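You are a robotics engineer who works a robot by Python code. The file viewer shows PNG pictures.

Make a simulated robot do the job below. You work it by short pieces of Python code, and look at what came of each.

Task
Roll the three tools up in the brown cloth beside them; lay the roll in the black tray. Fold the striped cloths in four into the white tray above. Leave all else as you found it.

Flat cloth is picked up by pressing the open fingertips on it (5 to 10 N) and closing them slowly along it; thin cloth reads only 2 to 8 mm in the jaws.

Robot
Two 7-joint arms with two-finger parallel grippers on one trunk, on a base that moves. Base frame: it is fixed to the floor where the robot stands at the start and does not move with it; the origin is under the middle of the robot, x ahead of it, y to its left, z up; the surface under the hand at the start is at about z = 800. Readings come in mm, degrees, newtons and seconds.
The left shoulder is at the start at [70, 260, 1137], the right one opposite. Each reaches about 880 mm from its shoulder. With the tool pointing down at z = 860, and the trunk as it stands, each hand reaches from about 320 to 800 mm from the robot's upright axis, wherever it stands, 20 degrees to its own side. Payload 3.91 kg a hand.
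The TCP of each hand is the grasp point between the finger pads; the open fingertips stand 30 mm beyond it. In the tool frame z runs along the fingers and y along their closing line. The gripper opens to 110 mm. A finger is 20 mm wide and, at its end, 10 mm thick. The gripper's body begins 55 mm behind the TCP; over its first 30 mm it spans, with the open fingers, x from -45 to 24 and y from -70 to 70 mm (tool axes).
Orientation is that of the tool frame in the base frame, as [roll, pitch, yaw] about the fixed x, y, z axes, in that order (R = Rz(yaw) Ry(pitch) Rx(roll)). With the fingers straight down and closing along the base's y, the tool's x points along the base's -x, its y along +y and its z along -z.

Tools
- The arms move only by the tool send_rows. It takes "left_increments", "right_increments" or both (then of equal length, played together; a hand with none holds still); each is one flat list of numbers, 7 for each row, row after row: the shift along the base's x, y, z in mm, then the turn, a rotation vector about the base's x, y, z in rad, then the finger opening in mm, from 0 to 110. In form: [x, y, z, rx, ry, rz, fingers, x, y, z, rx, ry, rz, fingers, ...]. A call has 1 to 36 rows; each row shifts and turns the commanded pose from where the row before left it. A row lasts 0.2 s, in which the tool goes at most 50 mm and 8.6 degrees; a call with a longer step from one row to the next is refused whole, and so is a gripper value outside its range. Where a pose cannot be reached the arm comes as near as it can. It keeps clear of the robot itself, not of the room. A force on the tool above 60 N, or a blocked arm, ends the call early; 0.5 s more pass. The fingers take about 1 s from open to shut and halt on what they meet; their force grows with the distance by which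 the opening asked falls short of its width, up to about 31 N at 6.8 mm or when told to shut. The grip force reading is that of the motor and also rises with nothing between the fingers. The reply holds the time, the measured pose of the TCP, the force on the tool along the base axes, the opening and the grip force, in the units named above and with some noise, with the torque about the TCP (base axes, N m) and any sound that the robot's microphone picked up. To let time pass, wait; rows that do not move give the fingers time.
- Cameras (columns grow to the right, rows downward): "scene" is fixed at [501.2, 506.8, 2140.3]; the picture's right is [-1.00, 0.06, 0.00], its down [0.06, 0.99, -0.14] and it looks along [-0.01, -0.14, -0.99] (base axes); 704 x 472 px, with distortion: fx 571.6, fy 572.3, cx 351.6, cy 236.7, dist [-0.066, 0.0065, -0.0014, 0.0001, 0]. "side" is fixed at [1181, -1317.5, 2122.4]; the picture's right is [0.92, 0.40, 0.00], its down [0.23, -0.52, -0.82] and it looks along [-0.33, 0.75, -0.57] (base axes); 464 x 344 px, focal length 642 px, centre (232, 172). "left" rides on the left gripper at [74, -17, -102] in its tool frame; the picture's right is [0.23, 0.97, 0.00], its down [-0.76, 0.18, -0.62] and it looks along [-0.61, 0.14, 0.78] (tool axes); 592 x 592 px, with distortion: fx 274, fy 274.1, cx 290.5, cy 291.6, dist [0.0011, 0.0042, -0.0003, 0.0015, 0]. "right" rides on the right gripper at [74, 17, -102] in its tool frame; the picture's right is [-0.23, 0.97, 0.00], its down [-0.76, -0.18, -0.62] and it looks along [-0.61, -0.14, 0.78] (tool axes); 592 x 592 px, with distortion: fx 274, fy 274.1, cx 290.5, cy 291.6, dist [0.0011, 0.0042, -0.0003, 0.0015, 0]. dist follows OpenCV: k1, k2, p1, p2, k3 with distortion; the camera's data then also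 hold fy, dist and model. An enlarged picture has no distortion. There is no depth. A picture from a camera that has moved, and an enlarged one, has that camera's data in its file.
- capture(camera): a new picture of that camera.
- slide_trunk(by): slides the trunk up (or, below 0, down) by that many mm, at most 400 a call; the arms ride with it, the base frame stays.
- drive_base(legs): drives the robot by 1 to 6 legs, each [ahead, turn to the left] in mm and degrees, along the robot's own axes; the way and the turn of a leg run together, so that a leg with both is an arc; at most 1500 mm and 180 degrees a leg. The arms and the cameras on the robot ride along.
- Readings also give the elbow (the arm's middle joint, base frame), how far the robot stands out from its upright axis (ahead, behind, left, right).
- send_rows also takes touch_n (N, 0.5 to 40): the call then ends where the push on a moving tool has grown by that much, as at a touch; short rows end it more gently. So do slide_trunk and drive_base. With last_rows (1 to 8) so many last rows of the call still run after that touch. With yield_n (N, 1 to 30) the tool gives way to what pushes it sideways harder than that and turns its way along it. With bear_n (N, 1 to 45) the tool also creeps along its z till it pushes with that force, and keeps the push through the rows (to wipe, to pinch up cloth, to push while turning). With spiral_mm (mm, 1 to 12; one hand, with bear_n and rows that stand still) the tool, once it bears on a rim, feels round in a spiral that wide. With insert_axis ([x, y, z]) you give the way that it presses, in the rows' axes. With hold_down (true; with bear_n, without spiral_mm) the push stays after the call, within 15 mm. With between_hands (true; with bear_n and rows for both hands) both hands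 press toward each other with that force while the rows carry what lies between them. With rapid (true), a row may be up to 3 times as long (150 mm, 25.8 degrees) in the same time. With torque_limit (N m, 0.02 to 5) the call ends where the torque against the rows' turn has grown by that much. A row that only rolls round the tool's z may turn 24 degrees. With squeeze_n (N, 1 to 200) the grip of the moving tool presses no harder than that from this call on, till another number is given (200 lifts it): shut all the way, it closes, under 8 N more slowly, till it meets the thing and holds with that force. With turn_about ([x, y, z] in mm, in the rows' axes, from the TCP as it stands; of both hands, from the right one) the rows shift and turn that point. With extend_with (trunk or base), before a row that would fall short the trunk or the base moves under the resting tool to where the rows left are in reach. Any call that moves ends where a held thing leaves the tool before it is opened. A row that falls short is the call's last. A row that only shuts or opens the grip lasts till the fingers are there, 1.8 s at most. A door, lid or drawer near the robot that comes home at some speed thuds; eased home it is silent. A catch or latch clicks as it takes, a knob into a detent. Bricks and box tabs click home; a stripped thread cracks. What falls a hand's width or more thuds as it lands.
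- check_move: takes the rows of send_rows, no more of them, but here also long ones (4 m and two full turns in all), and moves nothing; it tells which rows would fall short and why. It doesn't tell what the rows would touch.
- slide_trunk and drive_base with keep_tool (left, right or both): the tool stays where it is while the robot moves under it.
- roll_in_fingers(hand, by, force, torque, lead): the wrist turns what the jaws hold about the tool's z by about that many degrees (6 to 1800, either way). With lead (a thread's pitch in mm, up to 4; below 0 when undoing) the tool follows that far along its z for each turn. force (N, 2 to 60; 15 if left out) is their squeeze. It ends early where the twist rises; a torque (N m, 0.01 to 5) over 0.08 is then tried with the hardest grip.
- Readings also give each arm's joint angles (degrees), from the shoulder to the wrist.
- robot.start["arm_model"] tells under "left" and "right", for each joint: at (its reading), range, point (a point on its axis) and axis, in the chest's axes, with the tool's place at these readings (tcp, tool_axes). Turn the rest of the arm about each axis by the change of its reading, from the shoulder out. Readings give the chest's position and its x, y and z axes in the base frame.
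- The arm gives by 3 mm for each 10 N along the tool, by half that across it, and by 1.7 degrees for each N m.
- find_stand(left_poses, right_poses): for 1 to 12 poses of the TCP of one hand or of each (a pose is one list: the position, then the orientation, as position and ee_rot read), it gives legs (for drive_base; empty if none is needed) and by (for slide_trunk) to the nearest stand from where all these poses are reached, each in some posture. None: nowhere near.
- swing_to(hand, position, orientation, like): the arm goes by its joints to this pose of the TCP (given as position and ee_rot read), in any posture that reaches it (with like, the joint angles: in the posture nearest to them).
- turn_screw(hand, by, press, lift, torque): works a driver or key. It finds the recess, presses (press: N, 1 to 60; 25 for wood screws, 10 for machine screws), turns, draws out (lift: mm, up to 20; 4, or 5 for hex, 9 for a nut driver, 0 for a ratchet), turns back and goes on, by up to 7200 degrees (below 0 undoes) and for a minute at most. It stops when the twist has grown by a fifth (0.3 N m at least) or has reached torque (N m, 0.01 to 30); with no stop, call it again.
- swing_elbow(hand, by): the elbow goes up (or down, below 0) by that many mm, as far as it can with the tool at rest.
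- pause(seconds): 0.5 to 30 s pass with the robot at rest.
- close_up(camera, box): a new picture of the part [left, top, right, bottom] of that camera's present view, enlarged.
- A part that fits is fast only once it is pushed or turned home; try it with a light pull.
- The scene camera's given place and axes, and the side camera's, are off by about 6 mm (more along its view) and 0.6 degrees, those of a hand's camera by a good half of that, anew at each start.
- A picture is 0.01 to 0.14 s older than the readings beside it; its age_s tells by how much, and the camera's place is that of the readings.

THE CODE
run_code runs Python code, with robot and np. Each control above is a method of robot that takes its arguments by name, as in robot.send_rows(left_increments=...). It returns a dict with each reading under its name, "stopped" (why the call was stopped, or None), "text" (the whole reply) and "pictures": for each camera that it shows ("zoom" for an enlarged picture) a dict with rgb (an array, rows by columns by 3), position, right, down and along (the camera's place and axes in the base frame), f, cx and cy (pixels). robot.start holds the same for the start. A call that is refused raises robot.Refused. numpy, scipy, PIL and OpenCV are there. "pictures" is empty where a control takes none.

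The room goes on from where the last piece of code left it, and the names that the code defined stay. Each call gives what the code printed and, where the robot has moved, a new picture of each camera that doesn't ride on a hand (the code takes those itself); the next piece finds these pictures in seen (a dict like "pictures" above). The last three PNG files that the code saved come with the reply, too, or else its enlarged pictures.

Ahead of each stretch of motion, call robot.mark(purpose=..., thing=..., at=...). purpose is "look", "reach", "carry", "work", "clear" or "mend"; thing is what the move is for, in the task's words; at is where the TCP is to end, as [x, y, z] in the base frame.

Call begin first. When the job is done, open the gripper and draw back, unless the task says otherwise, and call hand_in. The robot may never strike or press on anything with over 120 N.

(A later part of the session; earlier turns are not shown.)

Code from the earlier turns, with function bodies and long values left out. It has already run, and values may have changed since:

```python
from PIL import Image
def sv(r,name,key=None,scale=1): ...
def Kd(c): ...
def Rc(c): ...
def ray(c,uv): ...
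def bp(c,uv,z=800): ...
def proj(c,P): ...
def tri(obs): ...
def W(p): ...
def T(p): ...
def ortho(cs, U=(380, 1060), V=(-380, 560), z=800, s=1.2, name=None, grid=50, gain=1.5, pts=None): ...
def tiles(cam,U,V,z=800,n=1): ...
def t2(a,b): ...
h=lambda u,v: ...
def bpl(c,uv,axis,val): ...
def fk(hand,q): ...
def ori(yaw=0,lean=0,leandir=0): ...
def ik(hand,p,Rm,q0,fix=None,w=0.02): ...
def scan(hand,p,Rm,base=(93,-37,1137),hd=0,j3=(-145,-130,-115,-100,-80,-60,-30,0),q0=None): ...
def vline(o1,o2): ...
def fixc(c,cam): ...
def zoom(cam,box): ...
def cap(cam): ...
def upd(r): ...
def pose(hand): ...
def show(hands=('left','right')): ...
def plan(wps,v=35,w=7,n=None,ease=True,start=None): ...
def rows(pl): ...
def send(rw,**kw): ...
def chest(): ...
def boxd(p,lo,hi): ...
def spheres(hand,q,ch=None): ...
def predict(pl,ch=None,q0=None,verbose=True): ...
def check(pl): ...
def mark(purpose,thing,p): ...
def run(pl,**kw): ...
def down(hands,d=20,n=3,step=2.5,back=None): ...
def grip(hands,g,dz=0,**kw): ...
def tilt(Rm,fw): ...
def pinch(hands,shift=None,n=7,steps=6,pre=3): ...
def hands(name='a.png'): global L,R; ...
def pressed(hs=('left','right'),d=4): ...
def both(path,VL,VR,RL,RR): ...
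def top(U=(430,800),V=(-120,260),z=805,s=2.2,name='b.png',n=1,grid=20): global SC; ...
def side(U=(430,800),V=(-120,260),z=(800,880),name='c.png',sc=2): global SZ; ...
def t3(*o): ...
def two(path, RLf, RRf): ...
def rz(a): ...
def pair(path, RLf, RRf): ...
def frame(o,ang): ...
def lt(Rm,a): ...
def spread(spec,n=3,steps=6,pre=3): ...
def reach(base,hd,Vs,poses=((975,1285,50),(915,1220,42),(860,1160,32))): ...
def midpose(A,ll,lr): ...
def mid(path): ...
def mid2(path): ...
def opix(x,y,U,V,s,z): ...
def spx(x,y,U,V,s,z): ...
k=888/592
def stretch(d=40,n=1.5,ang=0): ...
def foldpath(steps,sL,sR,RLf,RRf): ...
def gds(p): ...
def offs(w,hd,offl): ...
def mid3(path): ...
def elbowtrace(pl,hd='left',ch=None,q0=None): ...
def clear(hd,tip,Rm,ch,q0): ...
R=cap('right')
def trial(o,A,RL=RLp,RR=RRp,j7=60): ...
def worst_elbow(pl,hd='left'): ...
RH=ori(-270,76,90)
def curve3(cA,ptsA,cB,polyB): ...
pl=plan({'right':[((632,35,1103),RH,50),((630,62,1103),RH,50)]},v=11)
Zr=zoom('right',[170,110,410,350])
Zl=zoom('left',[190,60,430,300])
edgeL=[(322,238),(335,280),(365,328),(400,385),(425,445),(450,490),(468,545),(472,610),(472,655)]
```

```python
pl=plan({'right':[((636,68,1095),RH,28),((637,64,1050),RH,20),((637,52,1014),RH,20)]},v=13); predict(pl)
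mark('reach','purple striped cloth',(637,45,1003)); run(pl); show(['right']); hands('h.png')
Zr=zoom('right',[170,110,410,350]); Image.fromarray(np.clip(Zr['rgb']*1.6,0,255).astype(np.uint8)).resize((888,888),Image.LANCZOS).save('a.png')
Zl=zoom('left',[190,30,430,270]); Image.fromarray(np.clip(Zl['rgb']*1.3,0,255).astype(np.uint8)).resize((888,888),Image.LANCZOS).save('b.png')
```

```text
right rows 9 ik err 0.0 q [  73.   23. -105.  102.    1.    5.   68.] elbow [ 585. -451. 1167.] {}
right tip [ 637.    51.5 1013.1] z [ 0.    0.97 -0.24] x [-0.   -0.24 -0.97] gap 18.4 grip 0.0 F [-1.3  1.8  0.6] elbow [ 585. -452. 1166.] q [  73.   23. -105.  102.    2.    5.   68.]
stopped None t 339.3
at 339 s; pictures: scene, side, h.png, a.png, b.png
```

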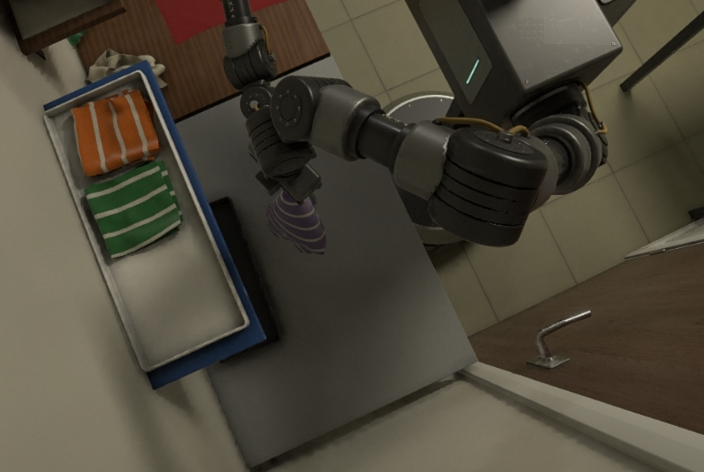

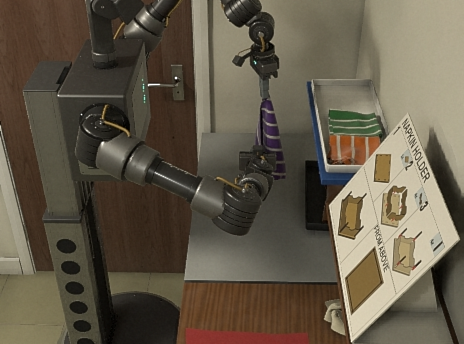

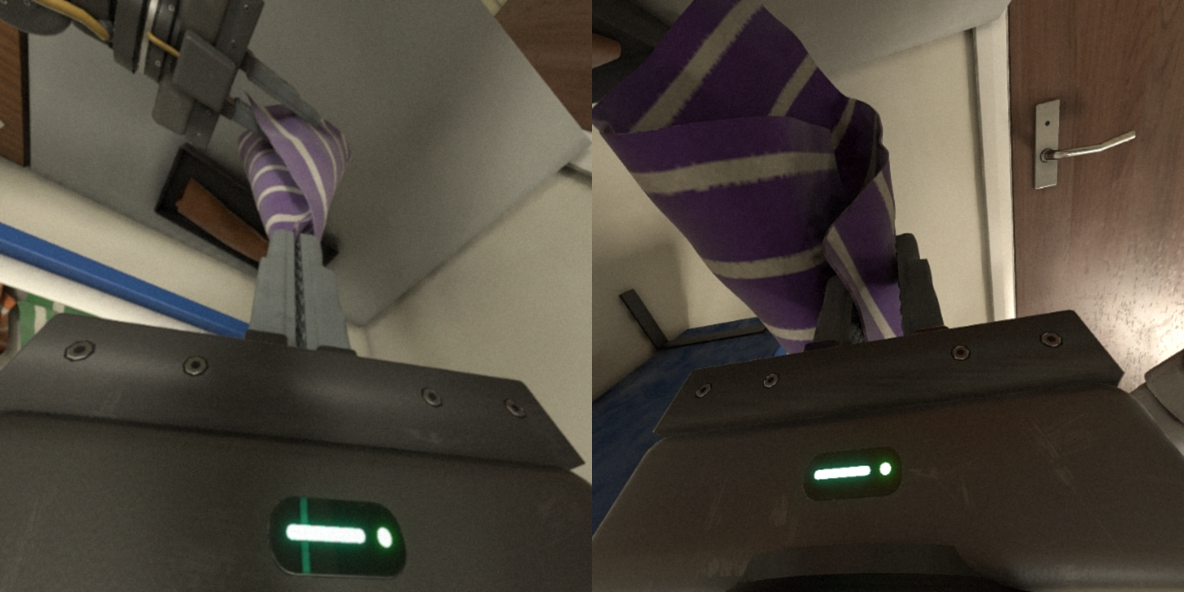

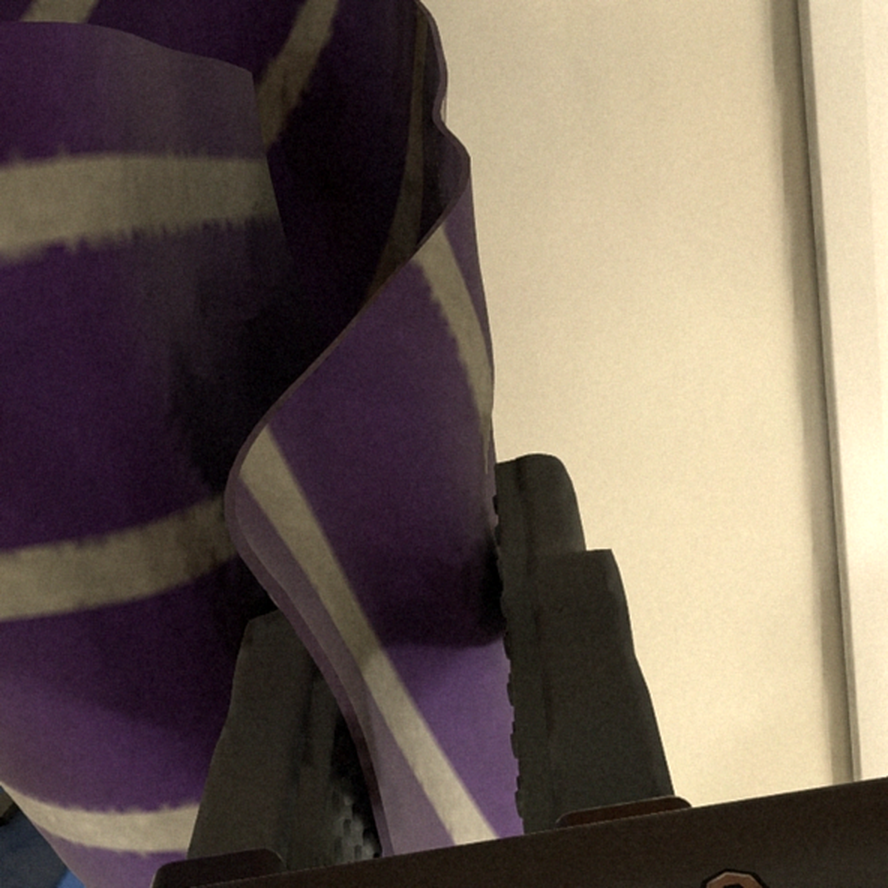

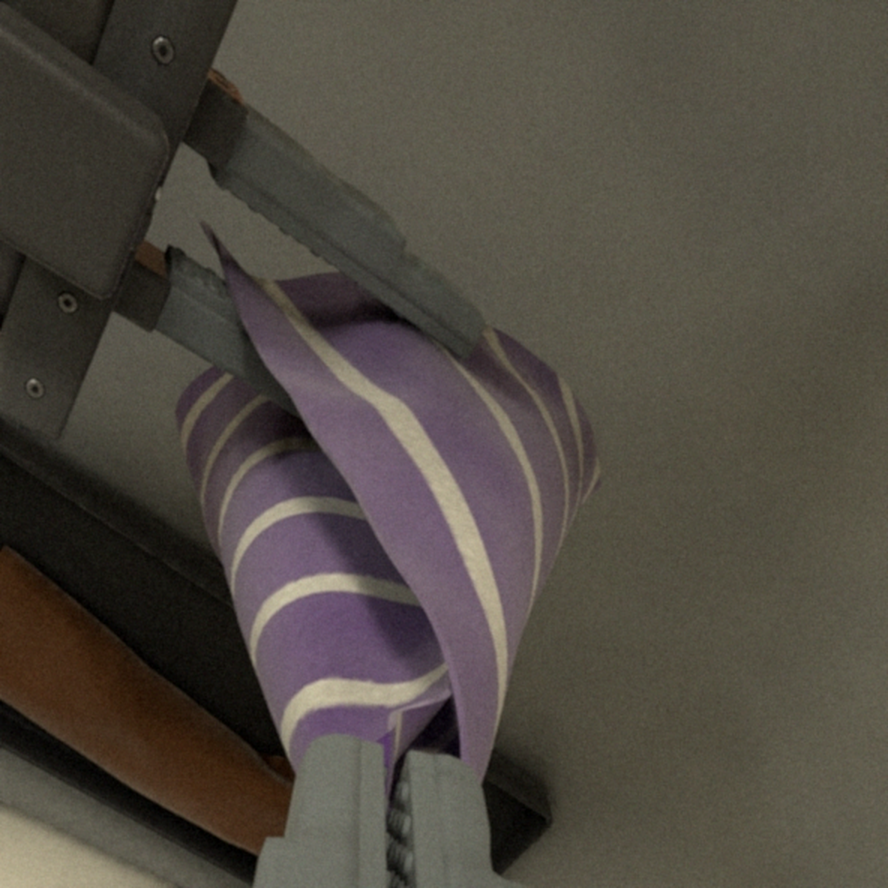

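```python
print('s1 end',t3((Zr,(255/k,450/k)),(Zl,(266/k,282/k))))
for uv in ((228,500),(235,540),(260,580),(290,625)):
    print(uv,t3((Zr,(uv[0]/k,uv[1]/k)),(Zl,(203/k,222/k))))
edgeL=[(203,222),(225,275),(255,350),(300,415),(345,480),(385,560),(430,630)]
for r in curve3(Zr,[(260,580),(300,640),(340,705),(370,790),(383,850)],Zl,edgeL): print('edge',r)
print('s2 end',bpl(Zr,(428/k,245/k),0,634).round(1))
p,Rm=pose('right'); print(p, p+10*Rm[:,0], p-20*Rm[:,2]+10*Rm[:,0])
```

```text
s1 end (array([645.2,  -1.9, 988.3]), array([0.7, 0.7]))
(228, 500) (array([642.4, -23.1, 987.8]), array([0.4, 0.4]))
(235, 540) (array([642.3, -23.1, 990.7]), array([0.8, 0.8]))
(260, 580) (array([641.7, -22.8, 994.2]), array([0.7, 0.7]))
(290, 625) (array([640.8, -22.5, 998.3]), array([0.6, 0.6]))
edge (array([644.1, -17.5, 996. ]), np.float64(0.0))
edge (array([ 642.1,  -18.6, 1001.3]), np.float64(0.0))
edge (array([ 640.2,  -19.6, 1007.2]), np.float64(0.0))
edge (array([ 641.3,  -14.1, 1018.8]), np.float64(0.0))
edge (array([ 643.6,   -7.6, 1029.8]), np.float64(0.0))
s2 end [634.   95.6 977.2]
[ 637.02251451   51.5211821  1013.14399627] [ 637.01835131   49.13585116 1003.43265347] [ 636.98445235   29.71319514 1008.20332263]
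at 339 s; pictures: none, as the robot has not moved
```

```python
pl=plan({'right':[((637,9,1001),RH,18)]},v=13); run(pl); show(['right']); hands('h.png')
Zr=zoom('right',[170,110,410,350]); Image.fromarray(np.clip(Zr['rgb']*1.6,0,255).astype(np.uint8)).resize((888,888),Image.LANCZOS).save('a.png')
Zl=zoom('left',[150,30,390,270]); Image.fromarray(np.clip(Zl['rgb']*1.3,0,255).astype(np.uint8)).resize((888,888),Image.LANCZOS).save('b.png')
```

```text
right tip [ 636.8    9.2 1000.9] z [-0.01  0.97 -0.25] x [-0.   -0.25 -0.97] gap 18.4 grip 0.1 F [-1.4  1.4  0.2] elbow [ 572. -486. 1168.] q [  73.   28. -107.  104.    2.    9.   66.]
stopped None t 340.8
at 342 s; pictures: scene, side, h.png, a.png, b.png
```

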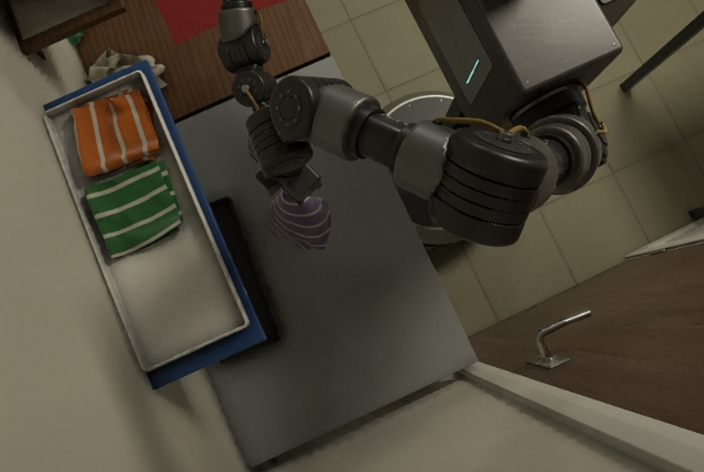

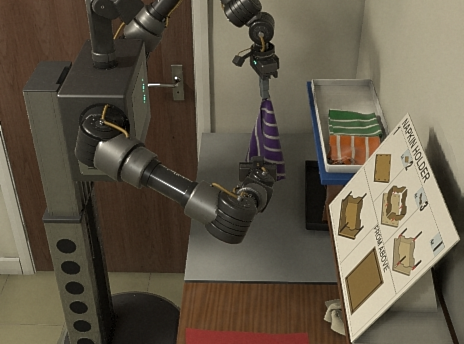

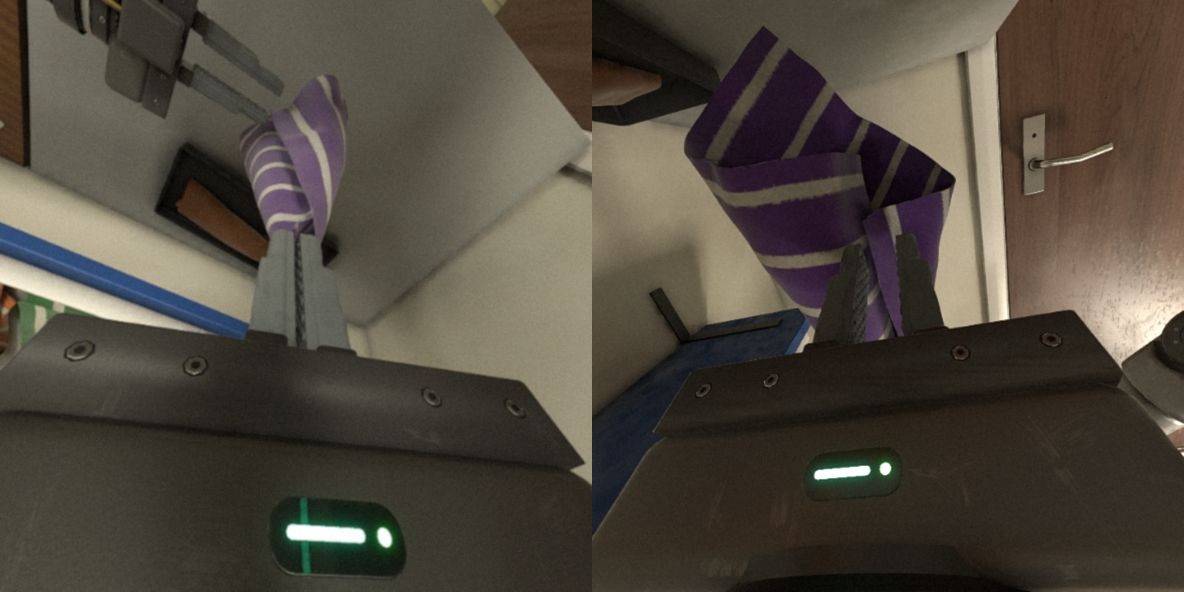

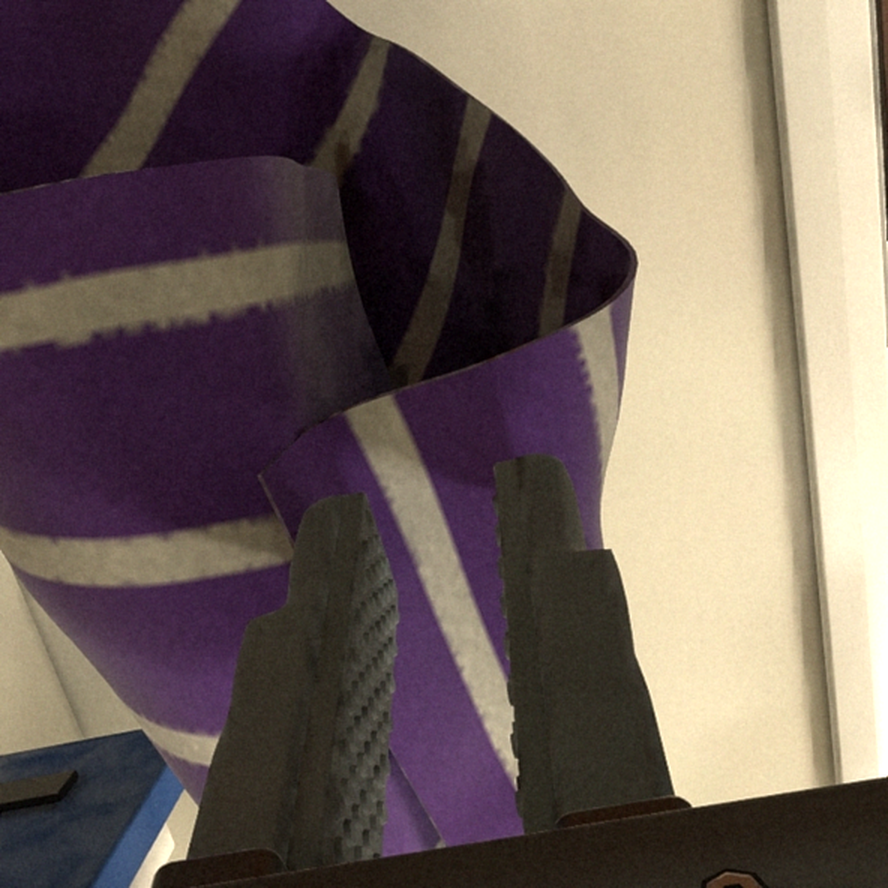

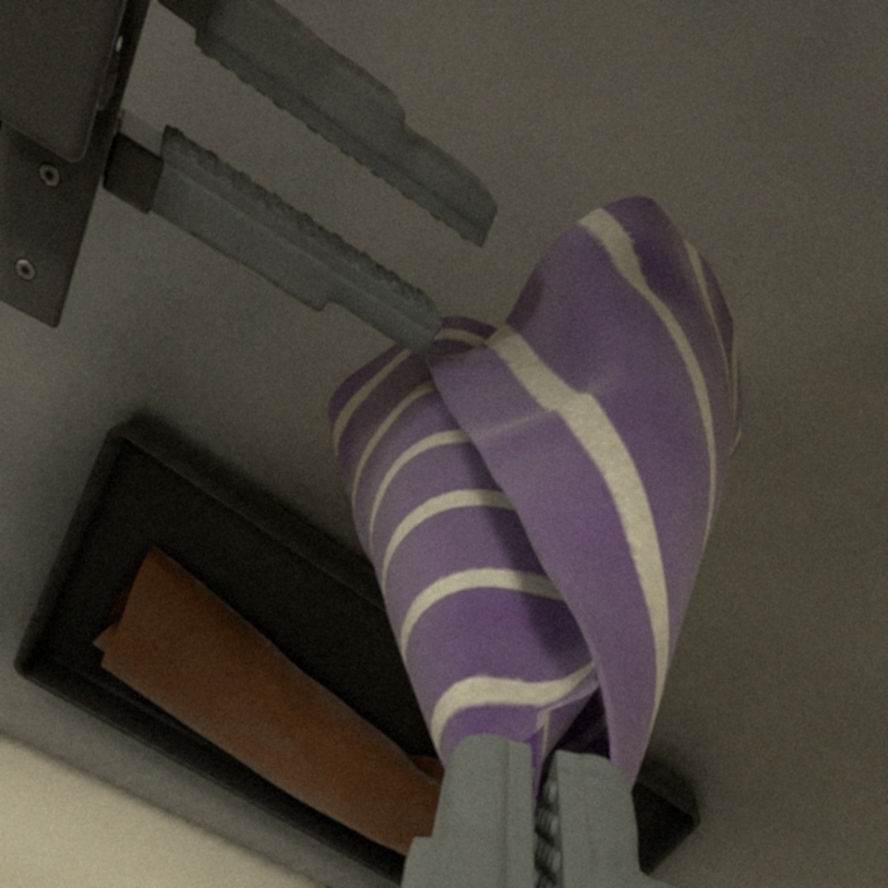

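```python
pl=plan({'right':[((649,6,1022),RH,28),((649,26,1026),RH,28),((646,44,1022),RH,28),((642,40,1003),RH,24)]},v=11); predict(pl)
mark('mend','purple striped cloth',(642,40,1003)); run(pl); show(['right']); hands('h.png')
Zr=zoom('right',[170,110,410,350]); Image.fromarray(np.clip(Zr['rgb']*1.6,0,255).astype(np.uint8)).resize((888,888),Image.LANCZOS).save('a.png')
Zl=zoom('left',[150,30,390,270]); Image.fromarray(np.clip(Zl['rgb']*1.3,0,255).astype(np.uint8)).resize((888,888),Image.LANCZOS).save('b.png')
```

```text
right rows 10 ik err 0.0 q [  73.   24. -106.  101.    2.    7.   67.] elbow [ 581. -459. 1164.] {}
right tip [ 642.4   39.7 1003.3] z [ 0.    0.97 -0.24] x [ 0.   -0.24 -0.97] gap 24.4 grip 0.0 F [-1.5  1.8  0.4] elbow [ 581. -459. 1164.] q [  73.   24. -106.  101.    2.    7.   67.]
stopped None t 344.9
at 346 s; pictures: scene, side, h.png, a.png, b.png
```

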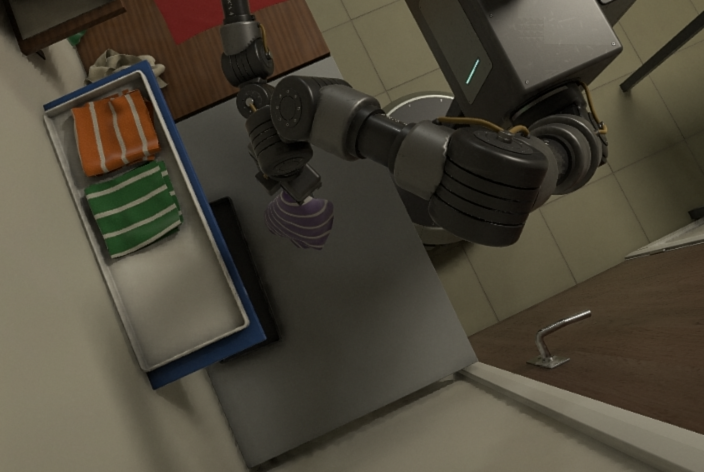

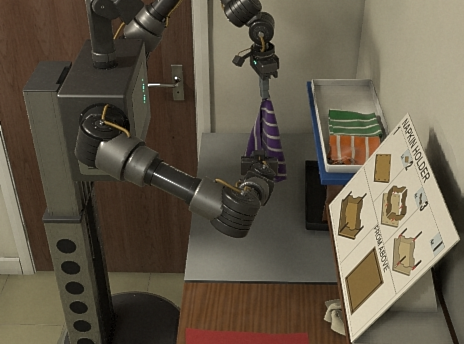

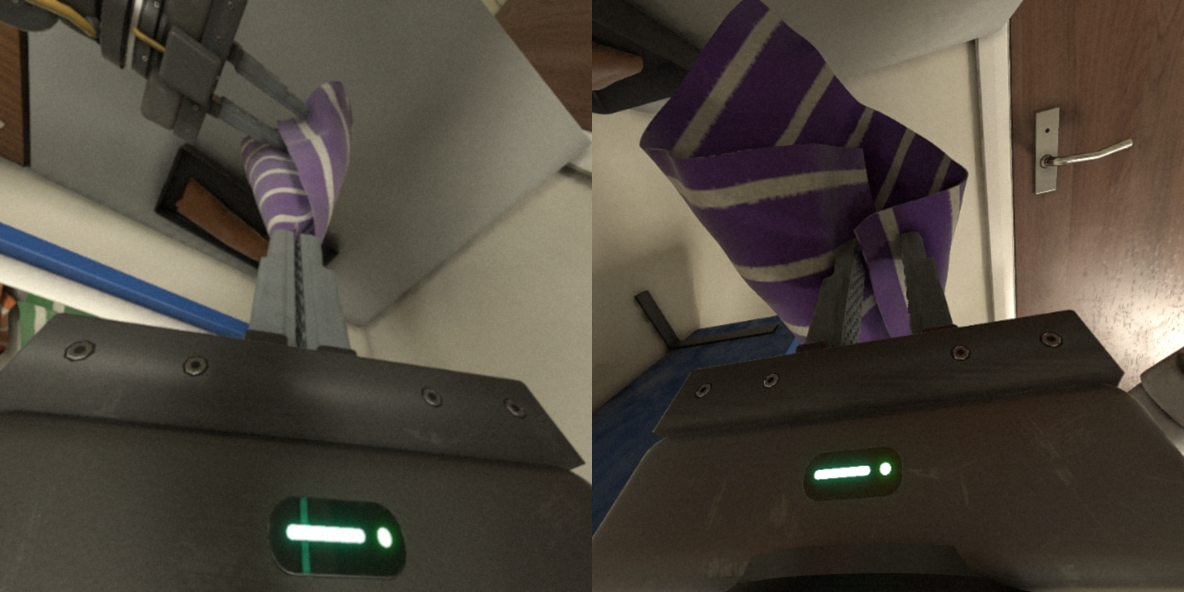

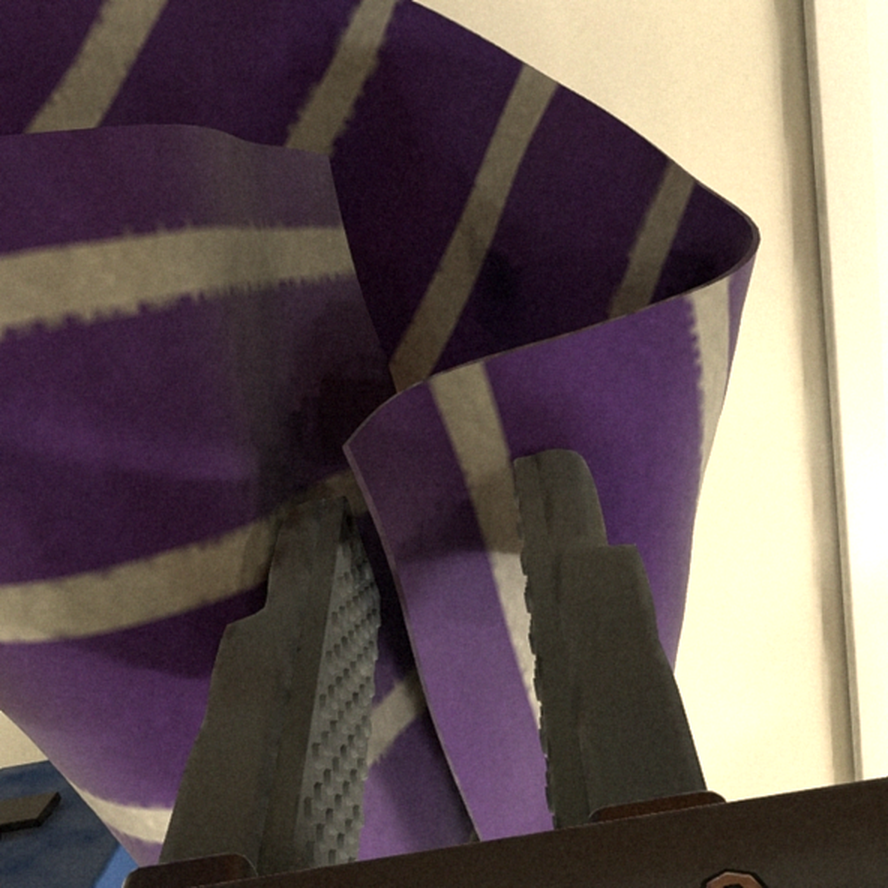

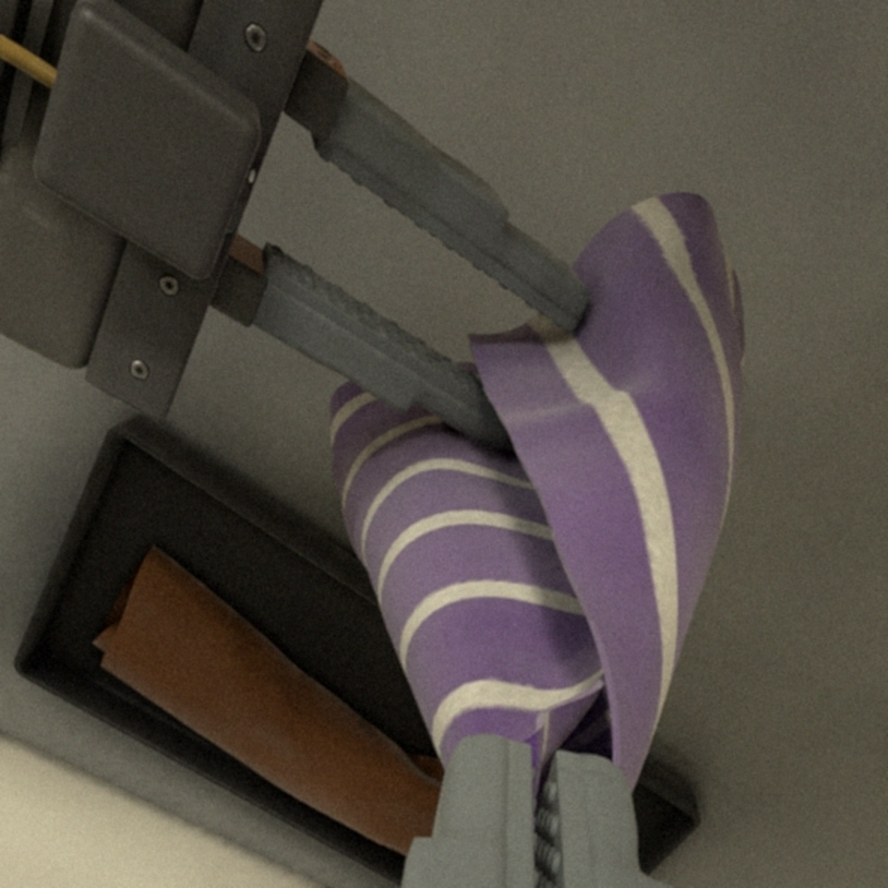

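```python
print(t3((Zr,(345/k,446/k)),(Zl,(470/k,335/k))))
mark('work','purple striped cloth',(642,41,1000))
s=W([0,0.4,-1])
send({'right_increments':[list(s)+[0,0,0,16],list(s)+[0,0,0,8],list(s)+[0,0,0,0],[0,0,0,0,0,0,0]]},squeeze_n=200); show(); hands('h.png')
Zr=zoom('right',[170,110,410,350]); Image.fromarray(np.clip(Zr['rgb']*1.6,0,255).astype(np.uint8)).resize((888,888),Image.LANCZOS).save('a.png')
Zl=zoom('left',[150,30,390,270]); Image.fromarray(np.clip(Zl['rgb']*1.3,0,255).astype(np.uint8)).resize((888,888),Image.LANCZOS).save('b.png')
```

```text
(array([648.2,  18.1, 985.8]), array([1.2, 1.2]))
left tip [ 655.    45.5 1204.6] z [ 0.06  0.02 -1.  ] x [-0.94 -0.34 -0.06] gap 1.8 grip 31.4 F [ 0.1 -0.1 -0.3] elbow [ 470.  224. 1572.] q [ 144.    9. -129.  106.  -50.   40. -157.]
right tip [ 642.4   41.1 1000.5] z [ 0.    0.97 -0.24] x [ 0.   -0.24 -0.97] gap 1.8 grip 31.2 F [-1.6  1.5  0.6] elbow [ 581. -458. 1162.] q [  73.   24. -106.  101.    2.    7.   67.]
stopped None t 346.6
at 348 s; pictures: scene, side, h.png, a.png, b.png
```

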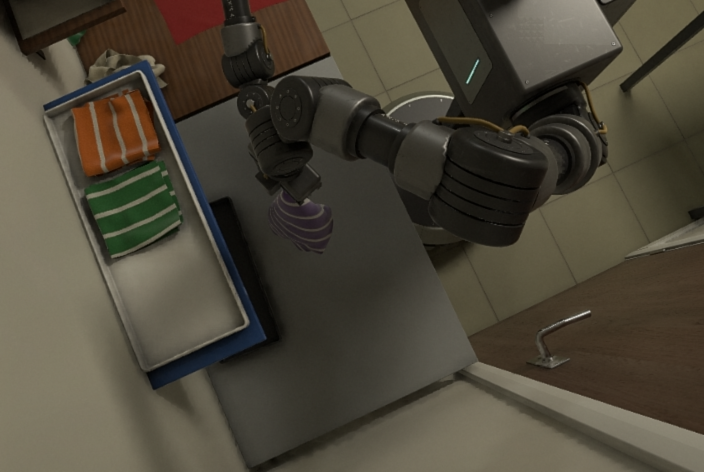

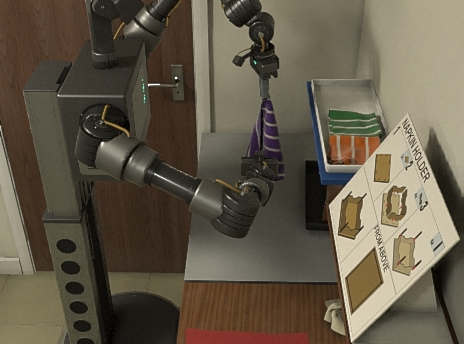

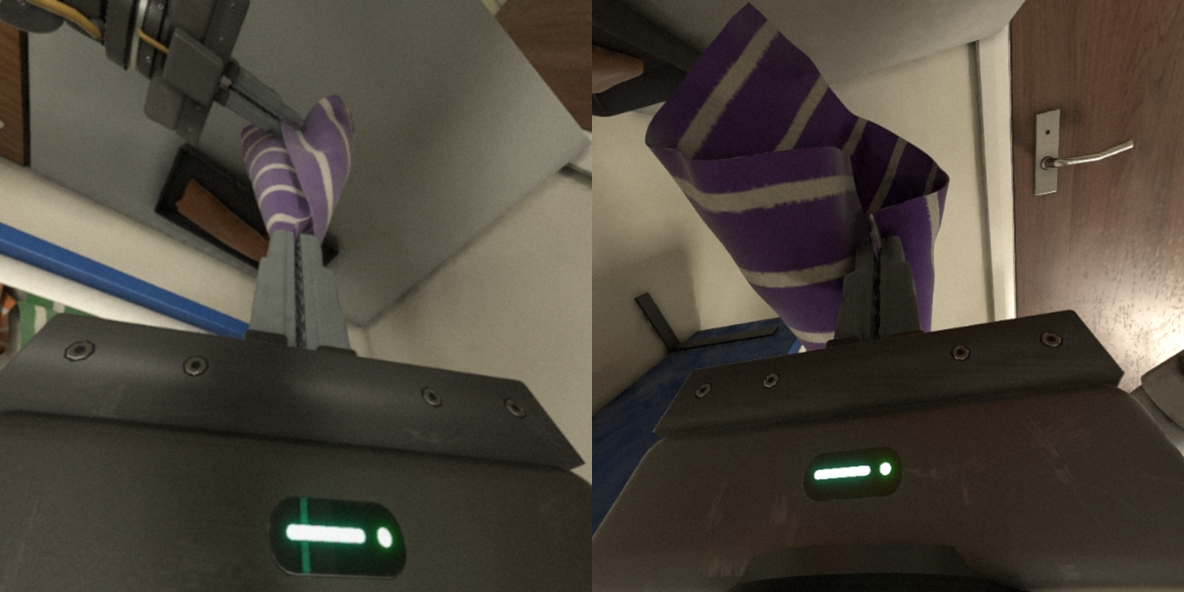

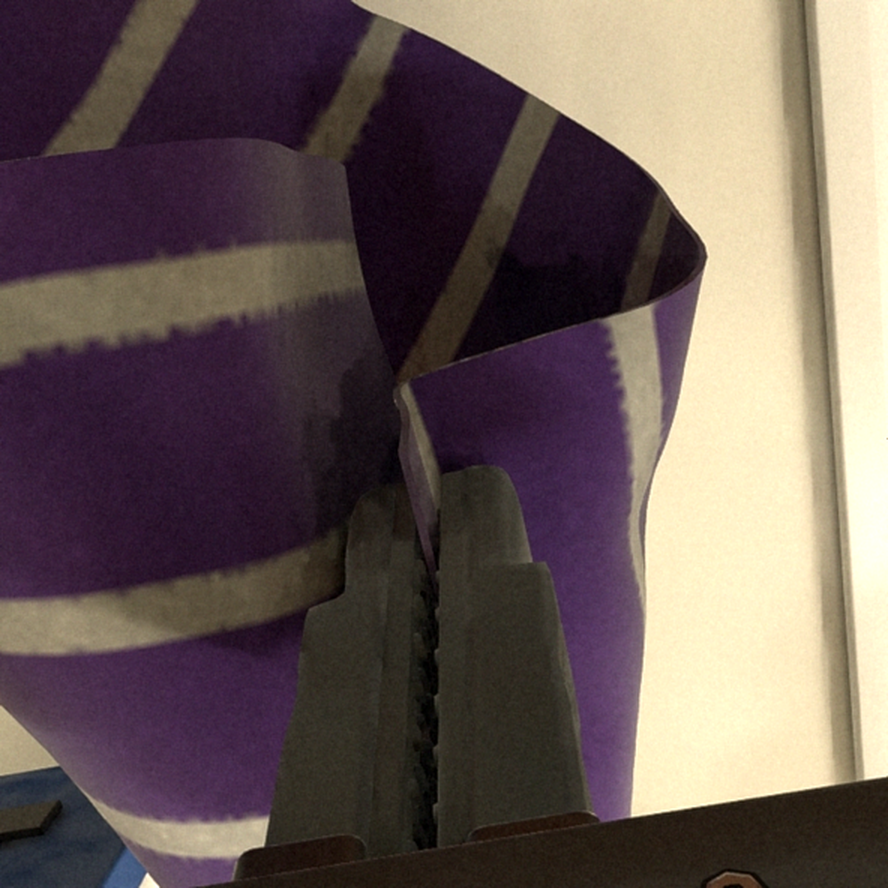

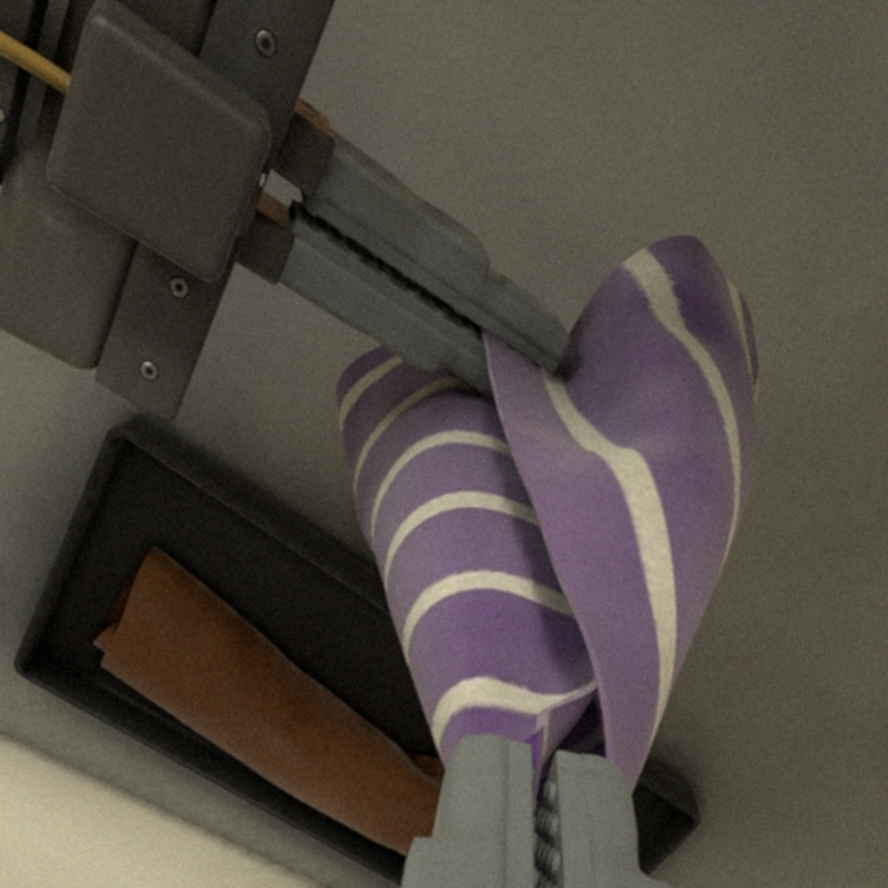

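```python
RLp=ori(-90,4,-90); RRp=ori(-270,6,90)
pl=plan({'left':[((635,55,1203),ori(-262,3,90),0),((595,60,1175),ori(-180,5,-140),0),((555,58,1125),ori(-110,6,-90),0),((535,55,1105),ori(-90,6,-90),0)],
         'right':[((628,-52,1035),ori(-270,60,90),0),((595,-118,1080),ori(-270,36,90),0),((555,-150,1100),ori(-270,14,90),0),((535,-160,1105),RRp,0)]},v=22,w=8.2)
predict(pl); check(pl)
d=np.linalg.norm(pl['left'][0]-pl['right'][0],axis=1); print(d.round())
mark('work','purple striped cloth',(535,-160,1105)); run(pl); show(); hands('h.png'); side(U=(440,640),V=(-220,100),z=(800,1130),name='s.png'); top(U=(420,660),V=(-300,130),z=900,s=2.3,name='b.png')
```

```text
left rows 32 ik err 0.0 q [ 125.   24. -106.  136.  -60.   18.  113.] elbow [ 531.  316. 1473.] {}
right rows 32 ik err 0.0 q [ 128.   16. -111.  133.  -52.   18.  119.] elbow [ 539. -411. 1500.] {}
 arm-arm (129, 'j6', 'j6', 31)
every row is in reach
[204. 203. 201. 199. 198. 197. 197. 197. 198. 198. 199. 200. 200. 200.
 200. 200. 200. 200. 200. 201. 202. 202. 203. 203. 204. 204. 205. 206.
 208. 210. 212. 214. 215.]
left tip [ 534.8   55.1 1104.7] z [ 0.   -0.1  -0.99] x [ 0.    0.99 -0.1 ] gap 1.8 grip 31.1 F [ 0.1 -0.2  0. ] elbow [ 533.  316. 1469.] q [ 124.   24. -105.  136.  -61.   18.  113.]
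right tip [ 535.5 -160.3 1105.1] z [ 0.    0.1  -0.99] x [ 0.   -0.99 -0.1 ] gap 1.8 grip 31.2 F [-0.6  0.6  0.4] elbow [ 540. -411. 1499.] q [ 128.   16. -110.  133.  -53.   18.  119.]
stopped None t 354.7
at 356 s; pictures: scene, side, h.png, s.png, b.png
```

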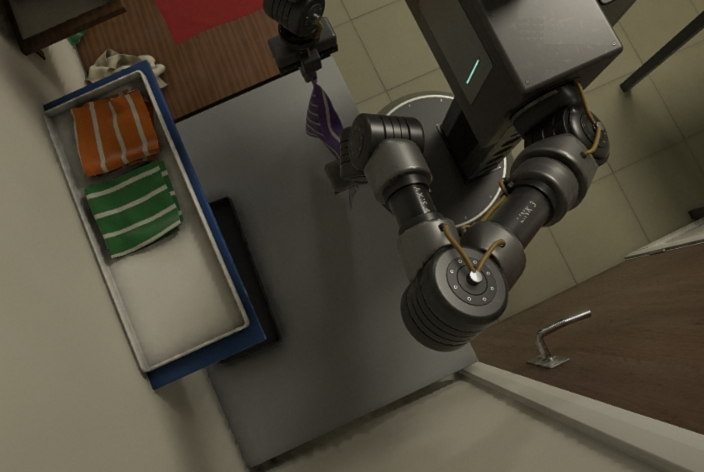

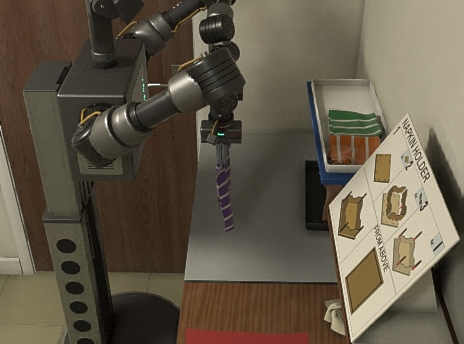

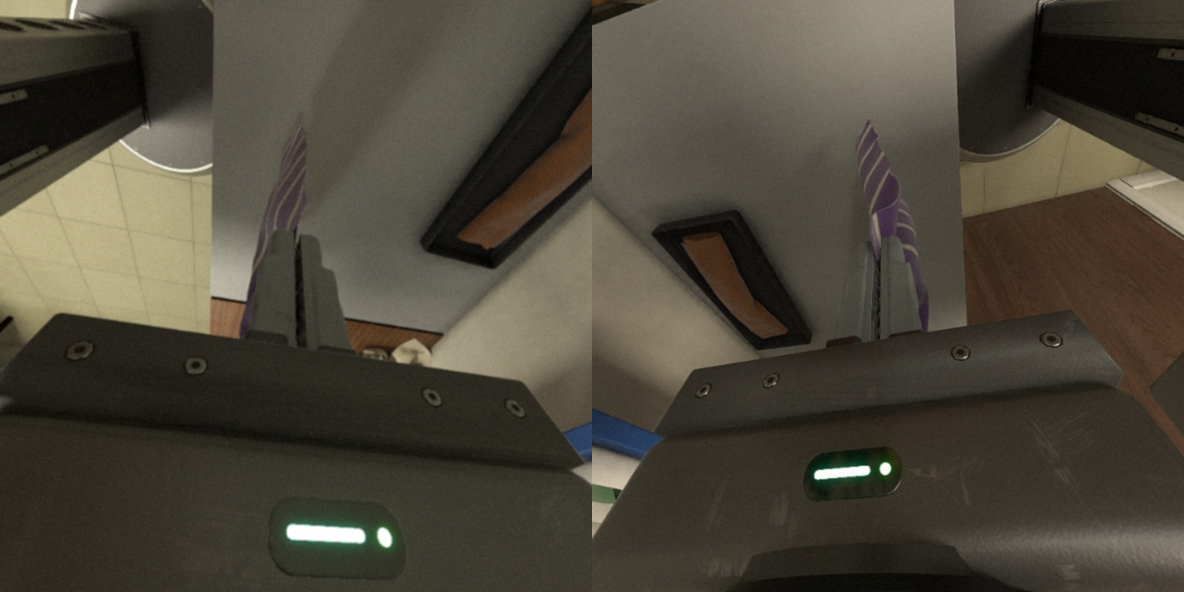

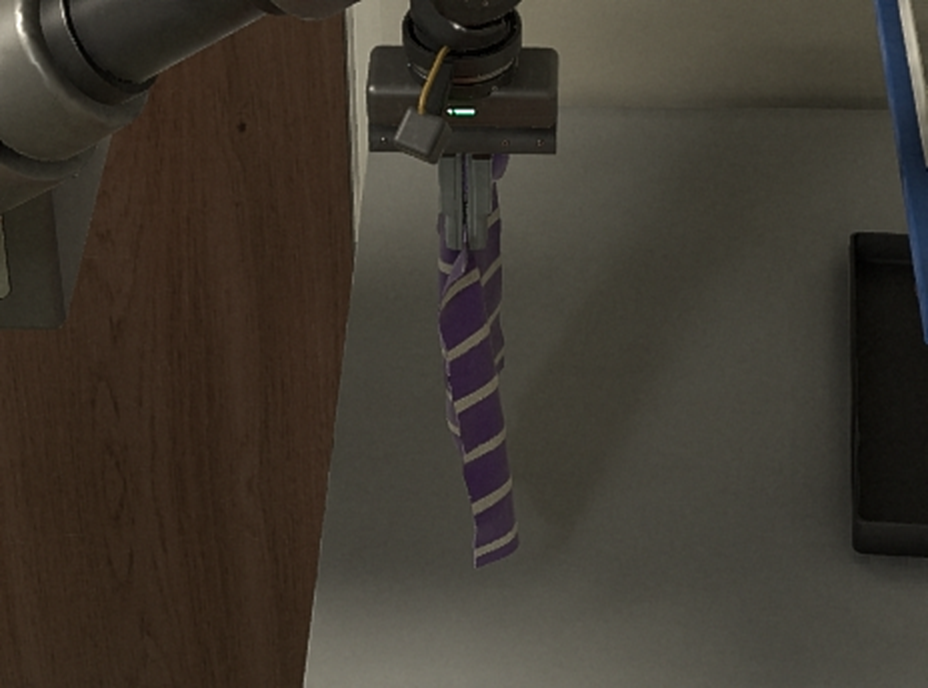

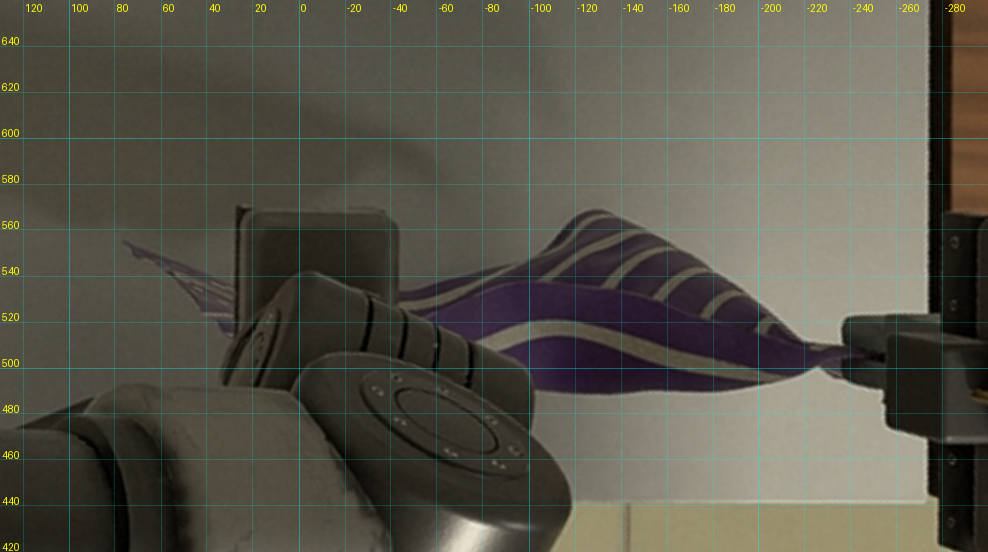

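```python
mark('work','purple striped cloth',(535,-175,1105))
stretch(44); show(); print(np.linalg.norm(pose('left')[0]-pose('right')[0])); hands('h.png'); side(U=(440,640),V=(-220,100),z=(800,1130),name='s.png'); top(U=(420,660),V=(-300,130),z=850,s=2.3,name='b.png')
```

```text
STOP: stopped in row 8 (right hand): the force on the tool changed by as much as was asked; the commanded pose now lies on the row's line, as far along as the tool got
left tip [ 535.4   66.  1104.9] z [ 0.   -0.1  -0.99] x [ 0.    0.99 -0.1 ] gap 1.8 grip 31.7 F [ 0.  -1.5 -0.1] elbow [ 529.  328. 1467.] q [ 124.   26. -105.  137.  -62.   18.  112.]
right tip [ 535.5 -171.1 1104.6] z [ 0.    0.1  -0.99] x [ 0.   -0.99 -0.1 ] gap 1.8 grip 31.0 F [-0.2  1.3  0.3] elbow [ 538. -423. 1497.] q [ 128.   18. -111.  134.  -53.   18.  118.]
stopped stopped in row 8 (right hand): the force on the tool changed by as much as was asked; the commanded pose now lies on the row's line, as far along as the tool got t 358.0
237.1167226412525
at 359 s; pictures: scene, side, h.png, s.png, b.png
```

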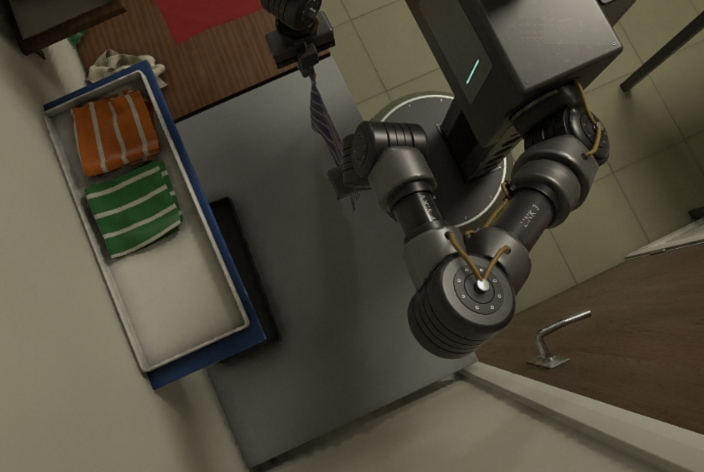

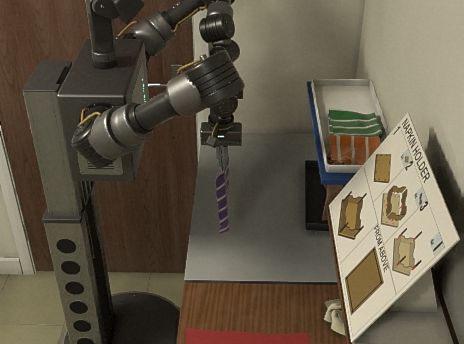

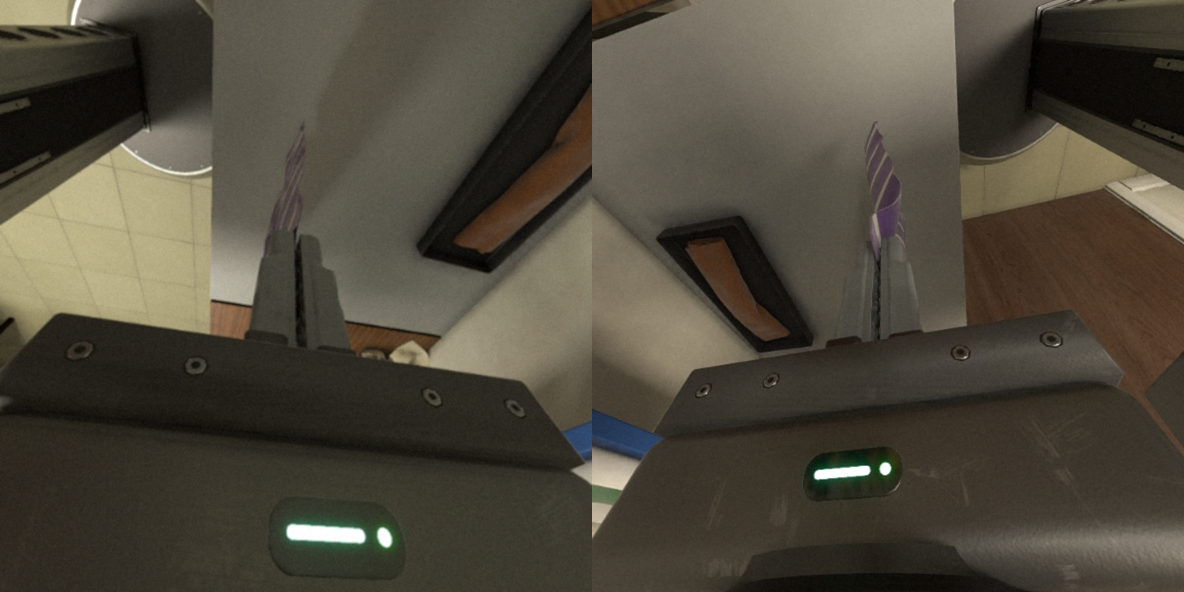

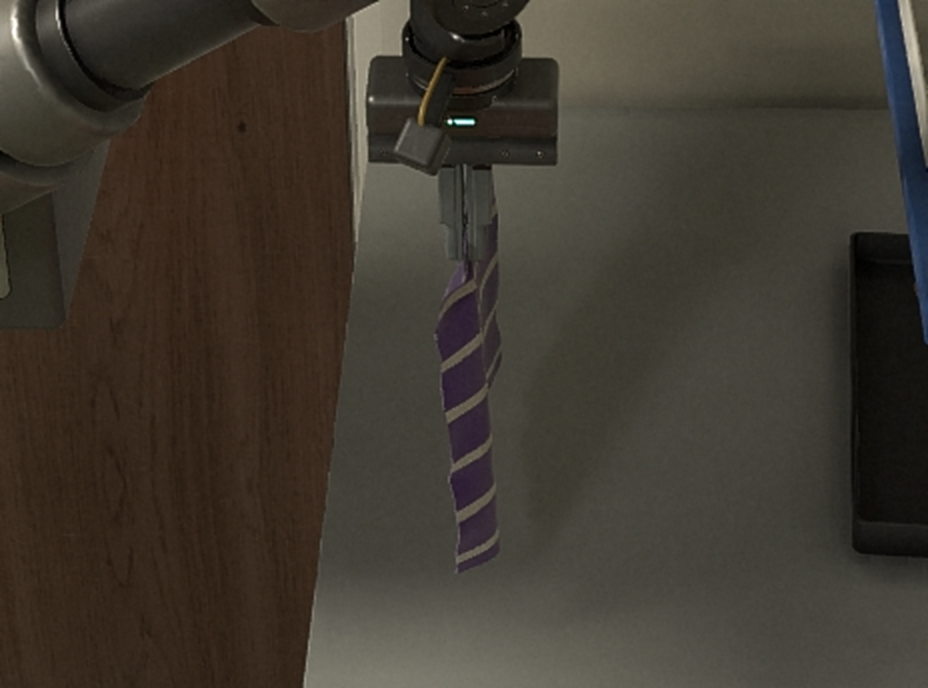

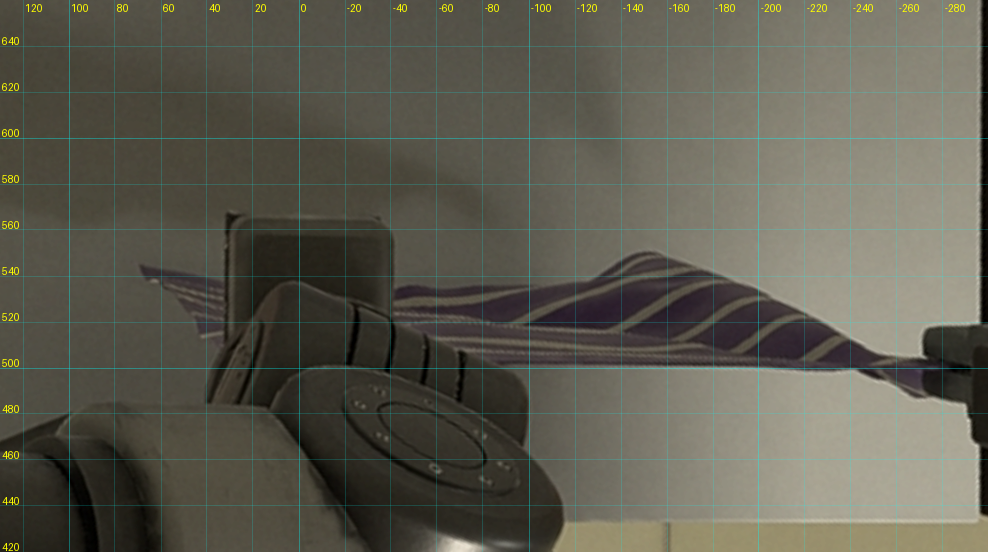

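```python
RLp=ori(-90,6,-90); RRp=ori(-270,10,90); A0=31; e1=rz(A0)@np.array([1.,0,0]); o=np.array([531,-106,0.])
path=[(532,-85,1088,236,16,0,0)]+[tuple((o+d*e1)[:2])+(z,236,A0,a,0) for d,z,a in((0,1068,0),(25,1042,2),(90,983,8),(150,930,14),(182,906,18))]
pl=plan(pair(path,RLp,RRp),v=22,w=6)
predict(pl); check(pl)
```

```text
left rows 18 ik err 0.6 q [ 111.    1. -146.  124.  -42.  -25.  140.] elbow [ 596.  175. 1390.] {}
right rows 18 ik err 0.0 q [  97.   12. -125.   91.  -37.    0.   48.] elbow [ 615. -386. 1308.] {'shelf': (30, 'j5', 18), 'wfront': (35, 'j5', 18), 'wright': (51, 'j5', 18)}
 arm-arm (153, 'j6', 'j6', 0)
every row is in reach
at 359 s; pictures: scene, side
```

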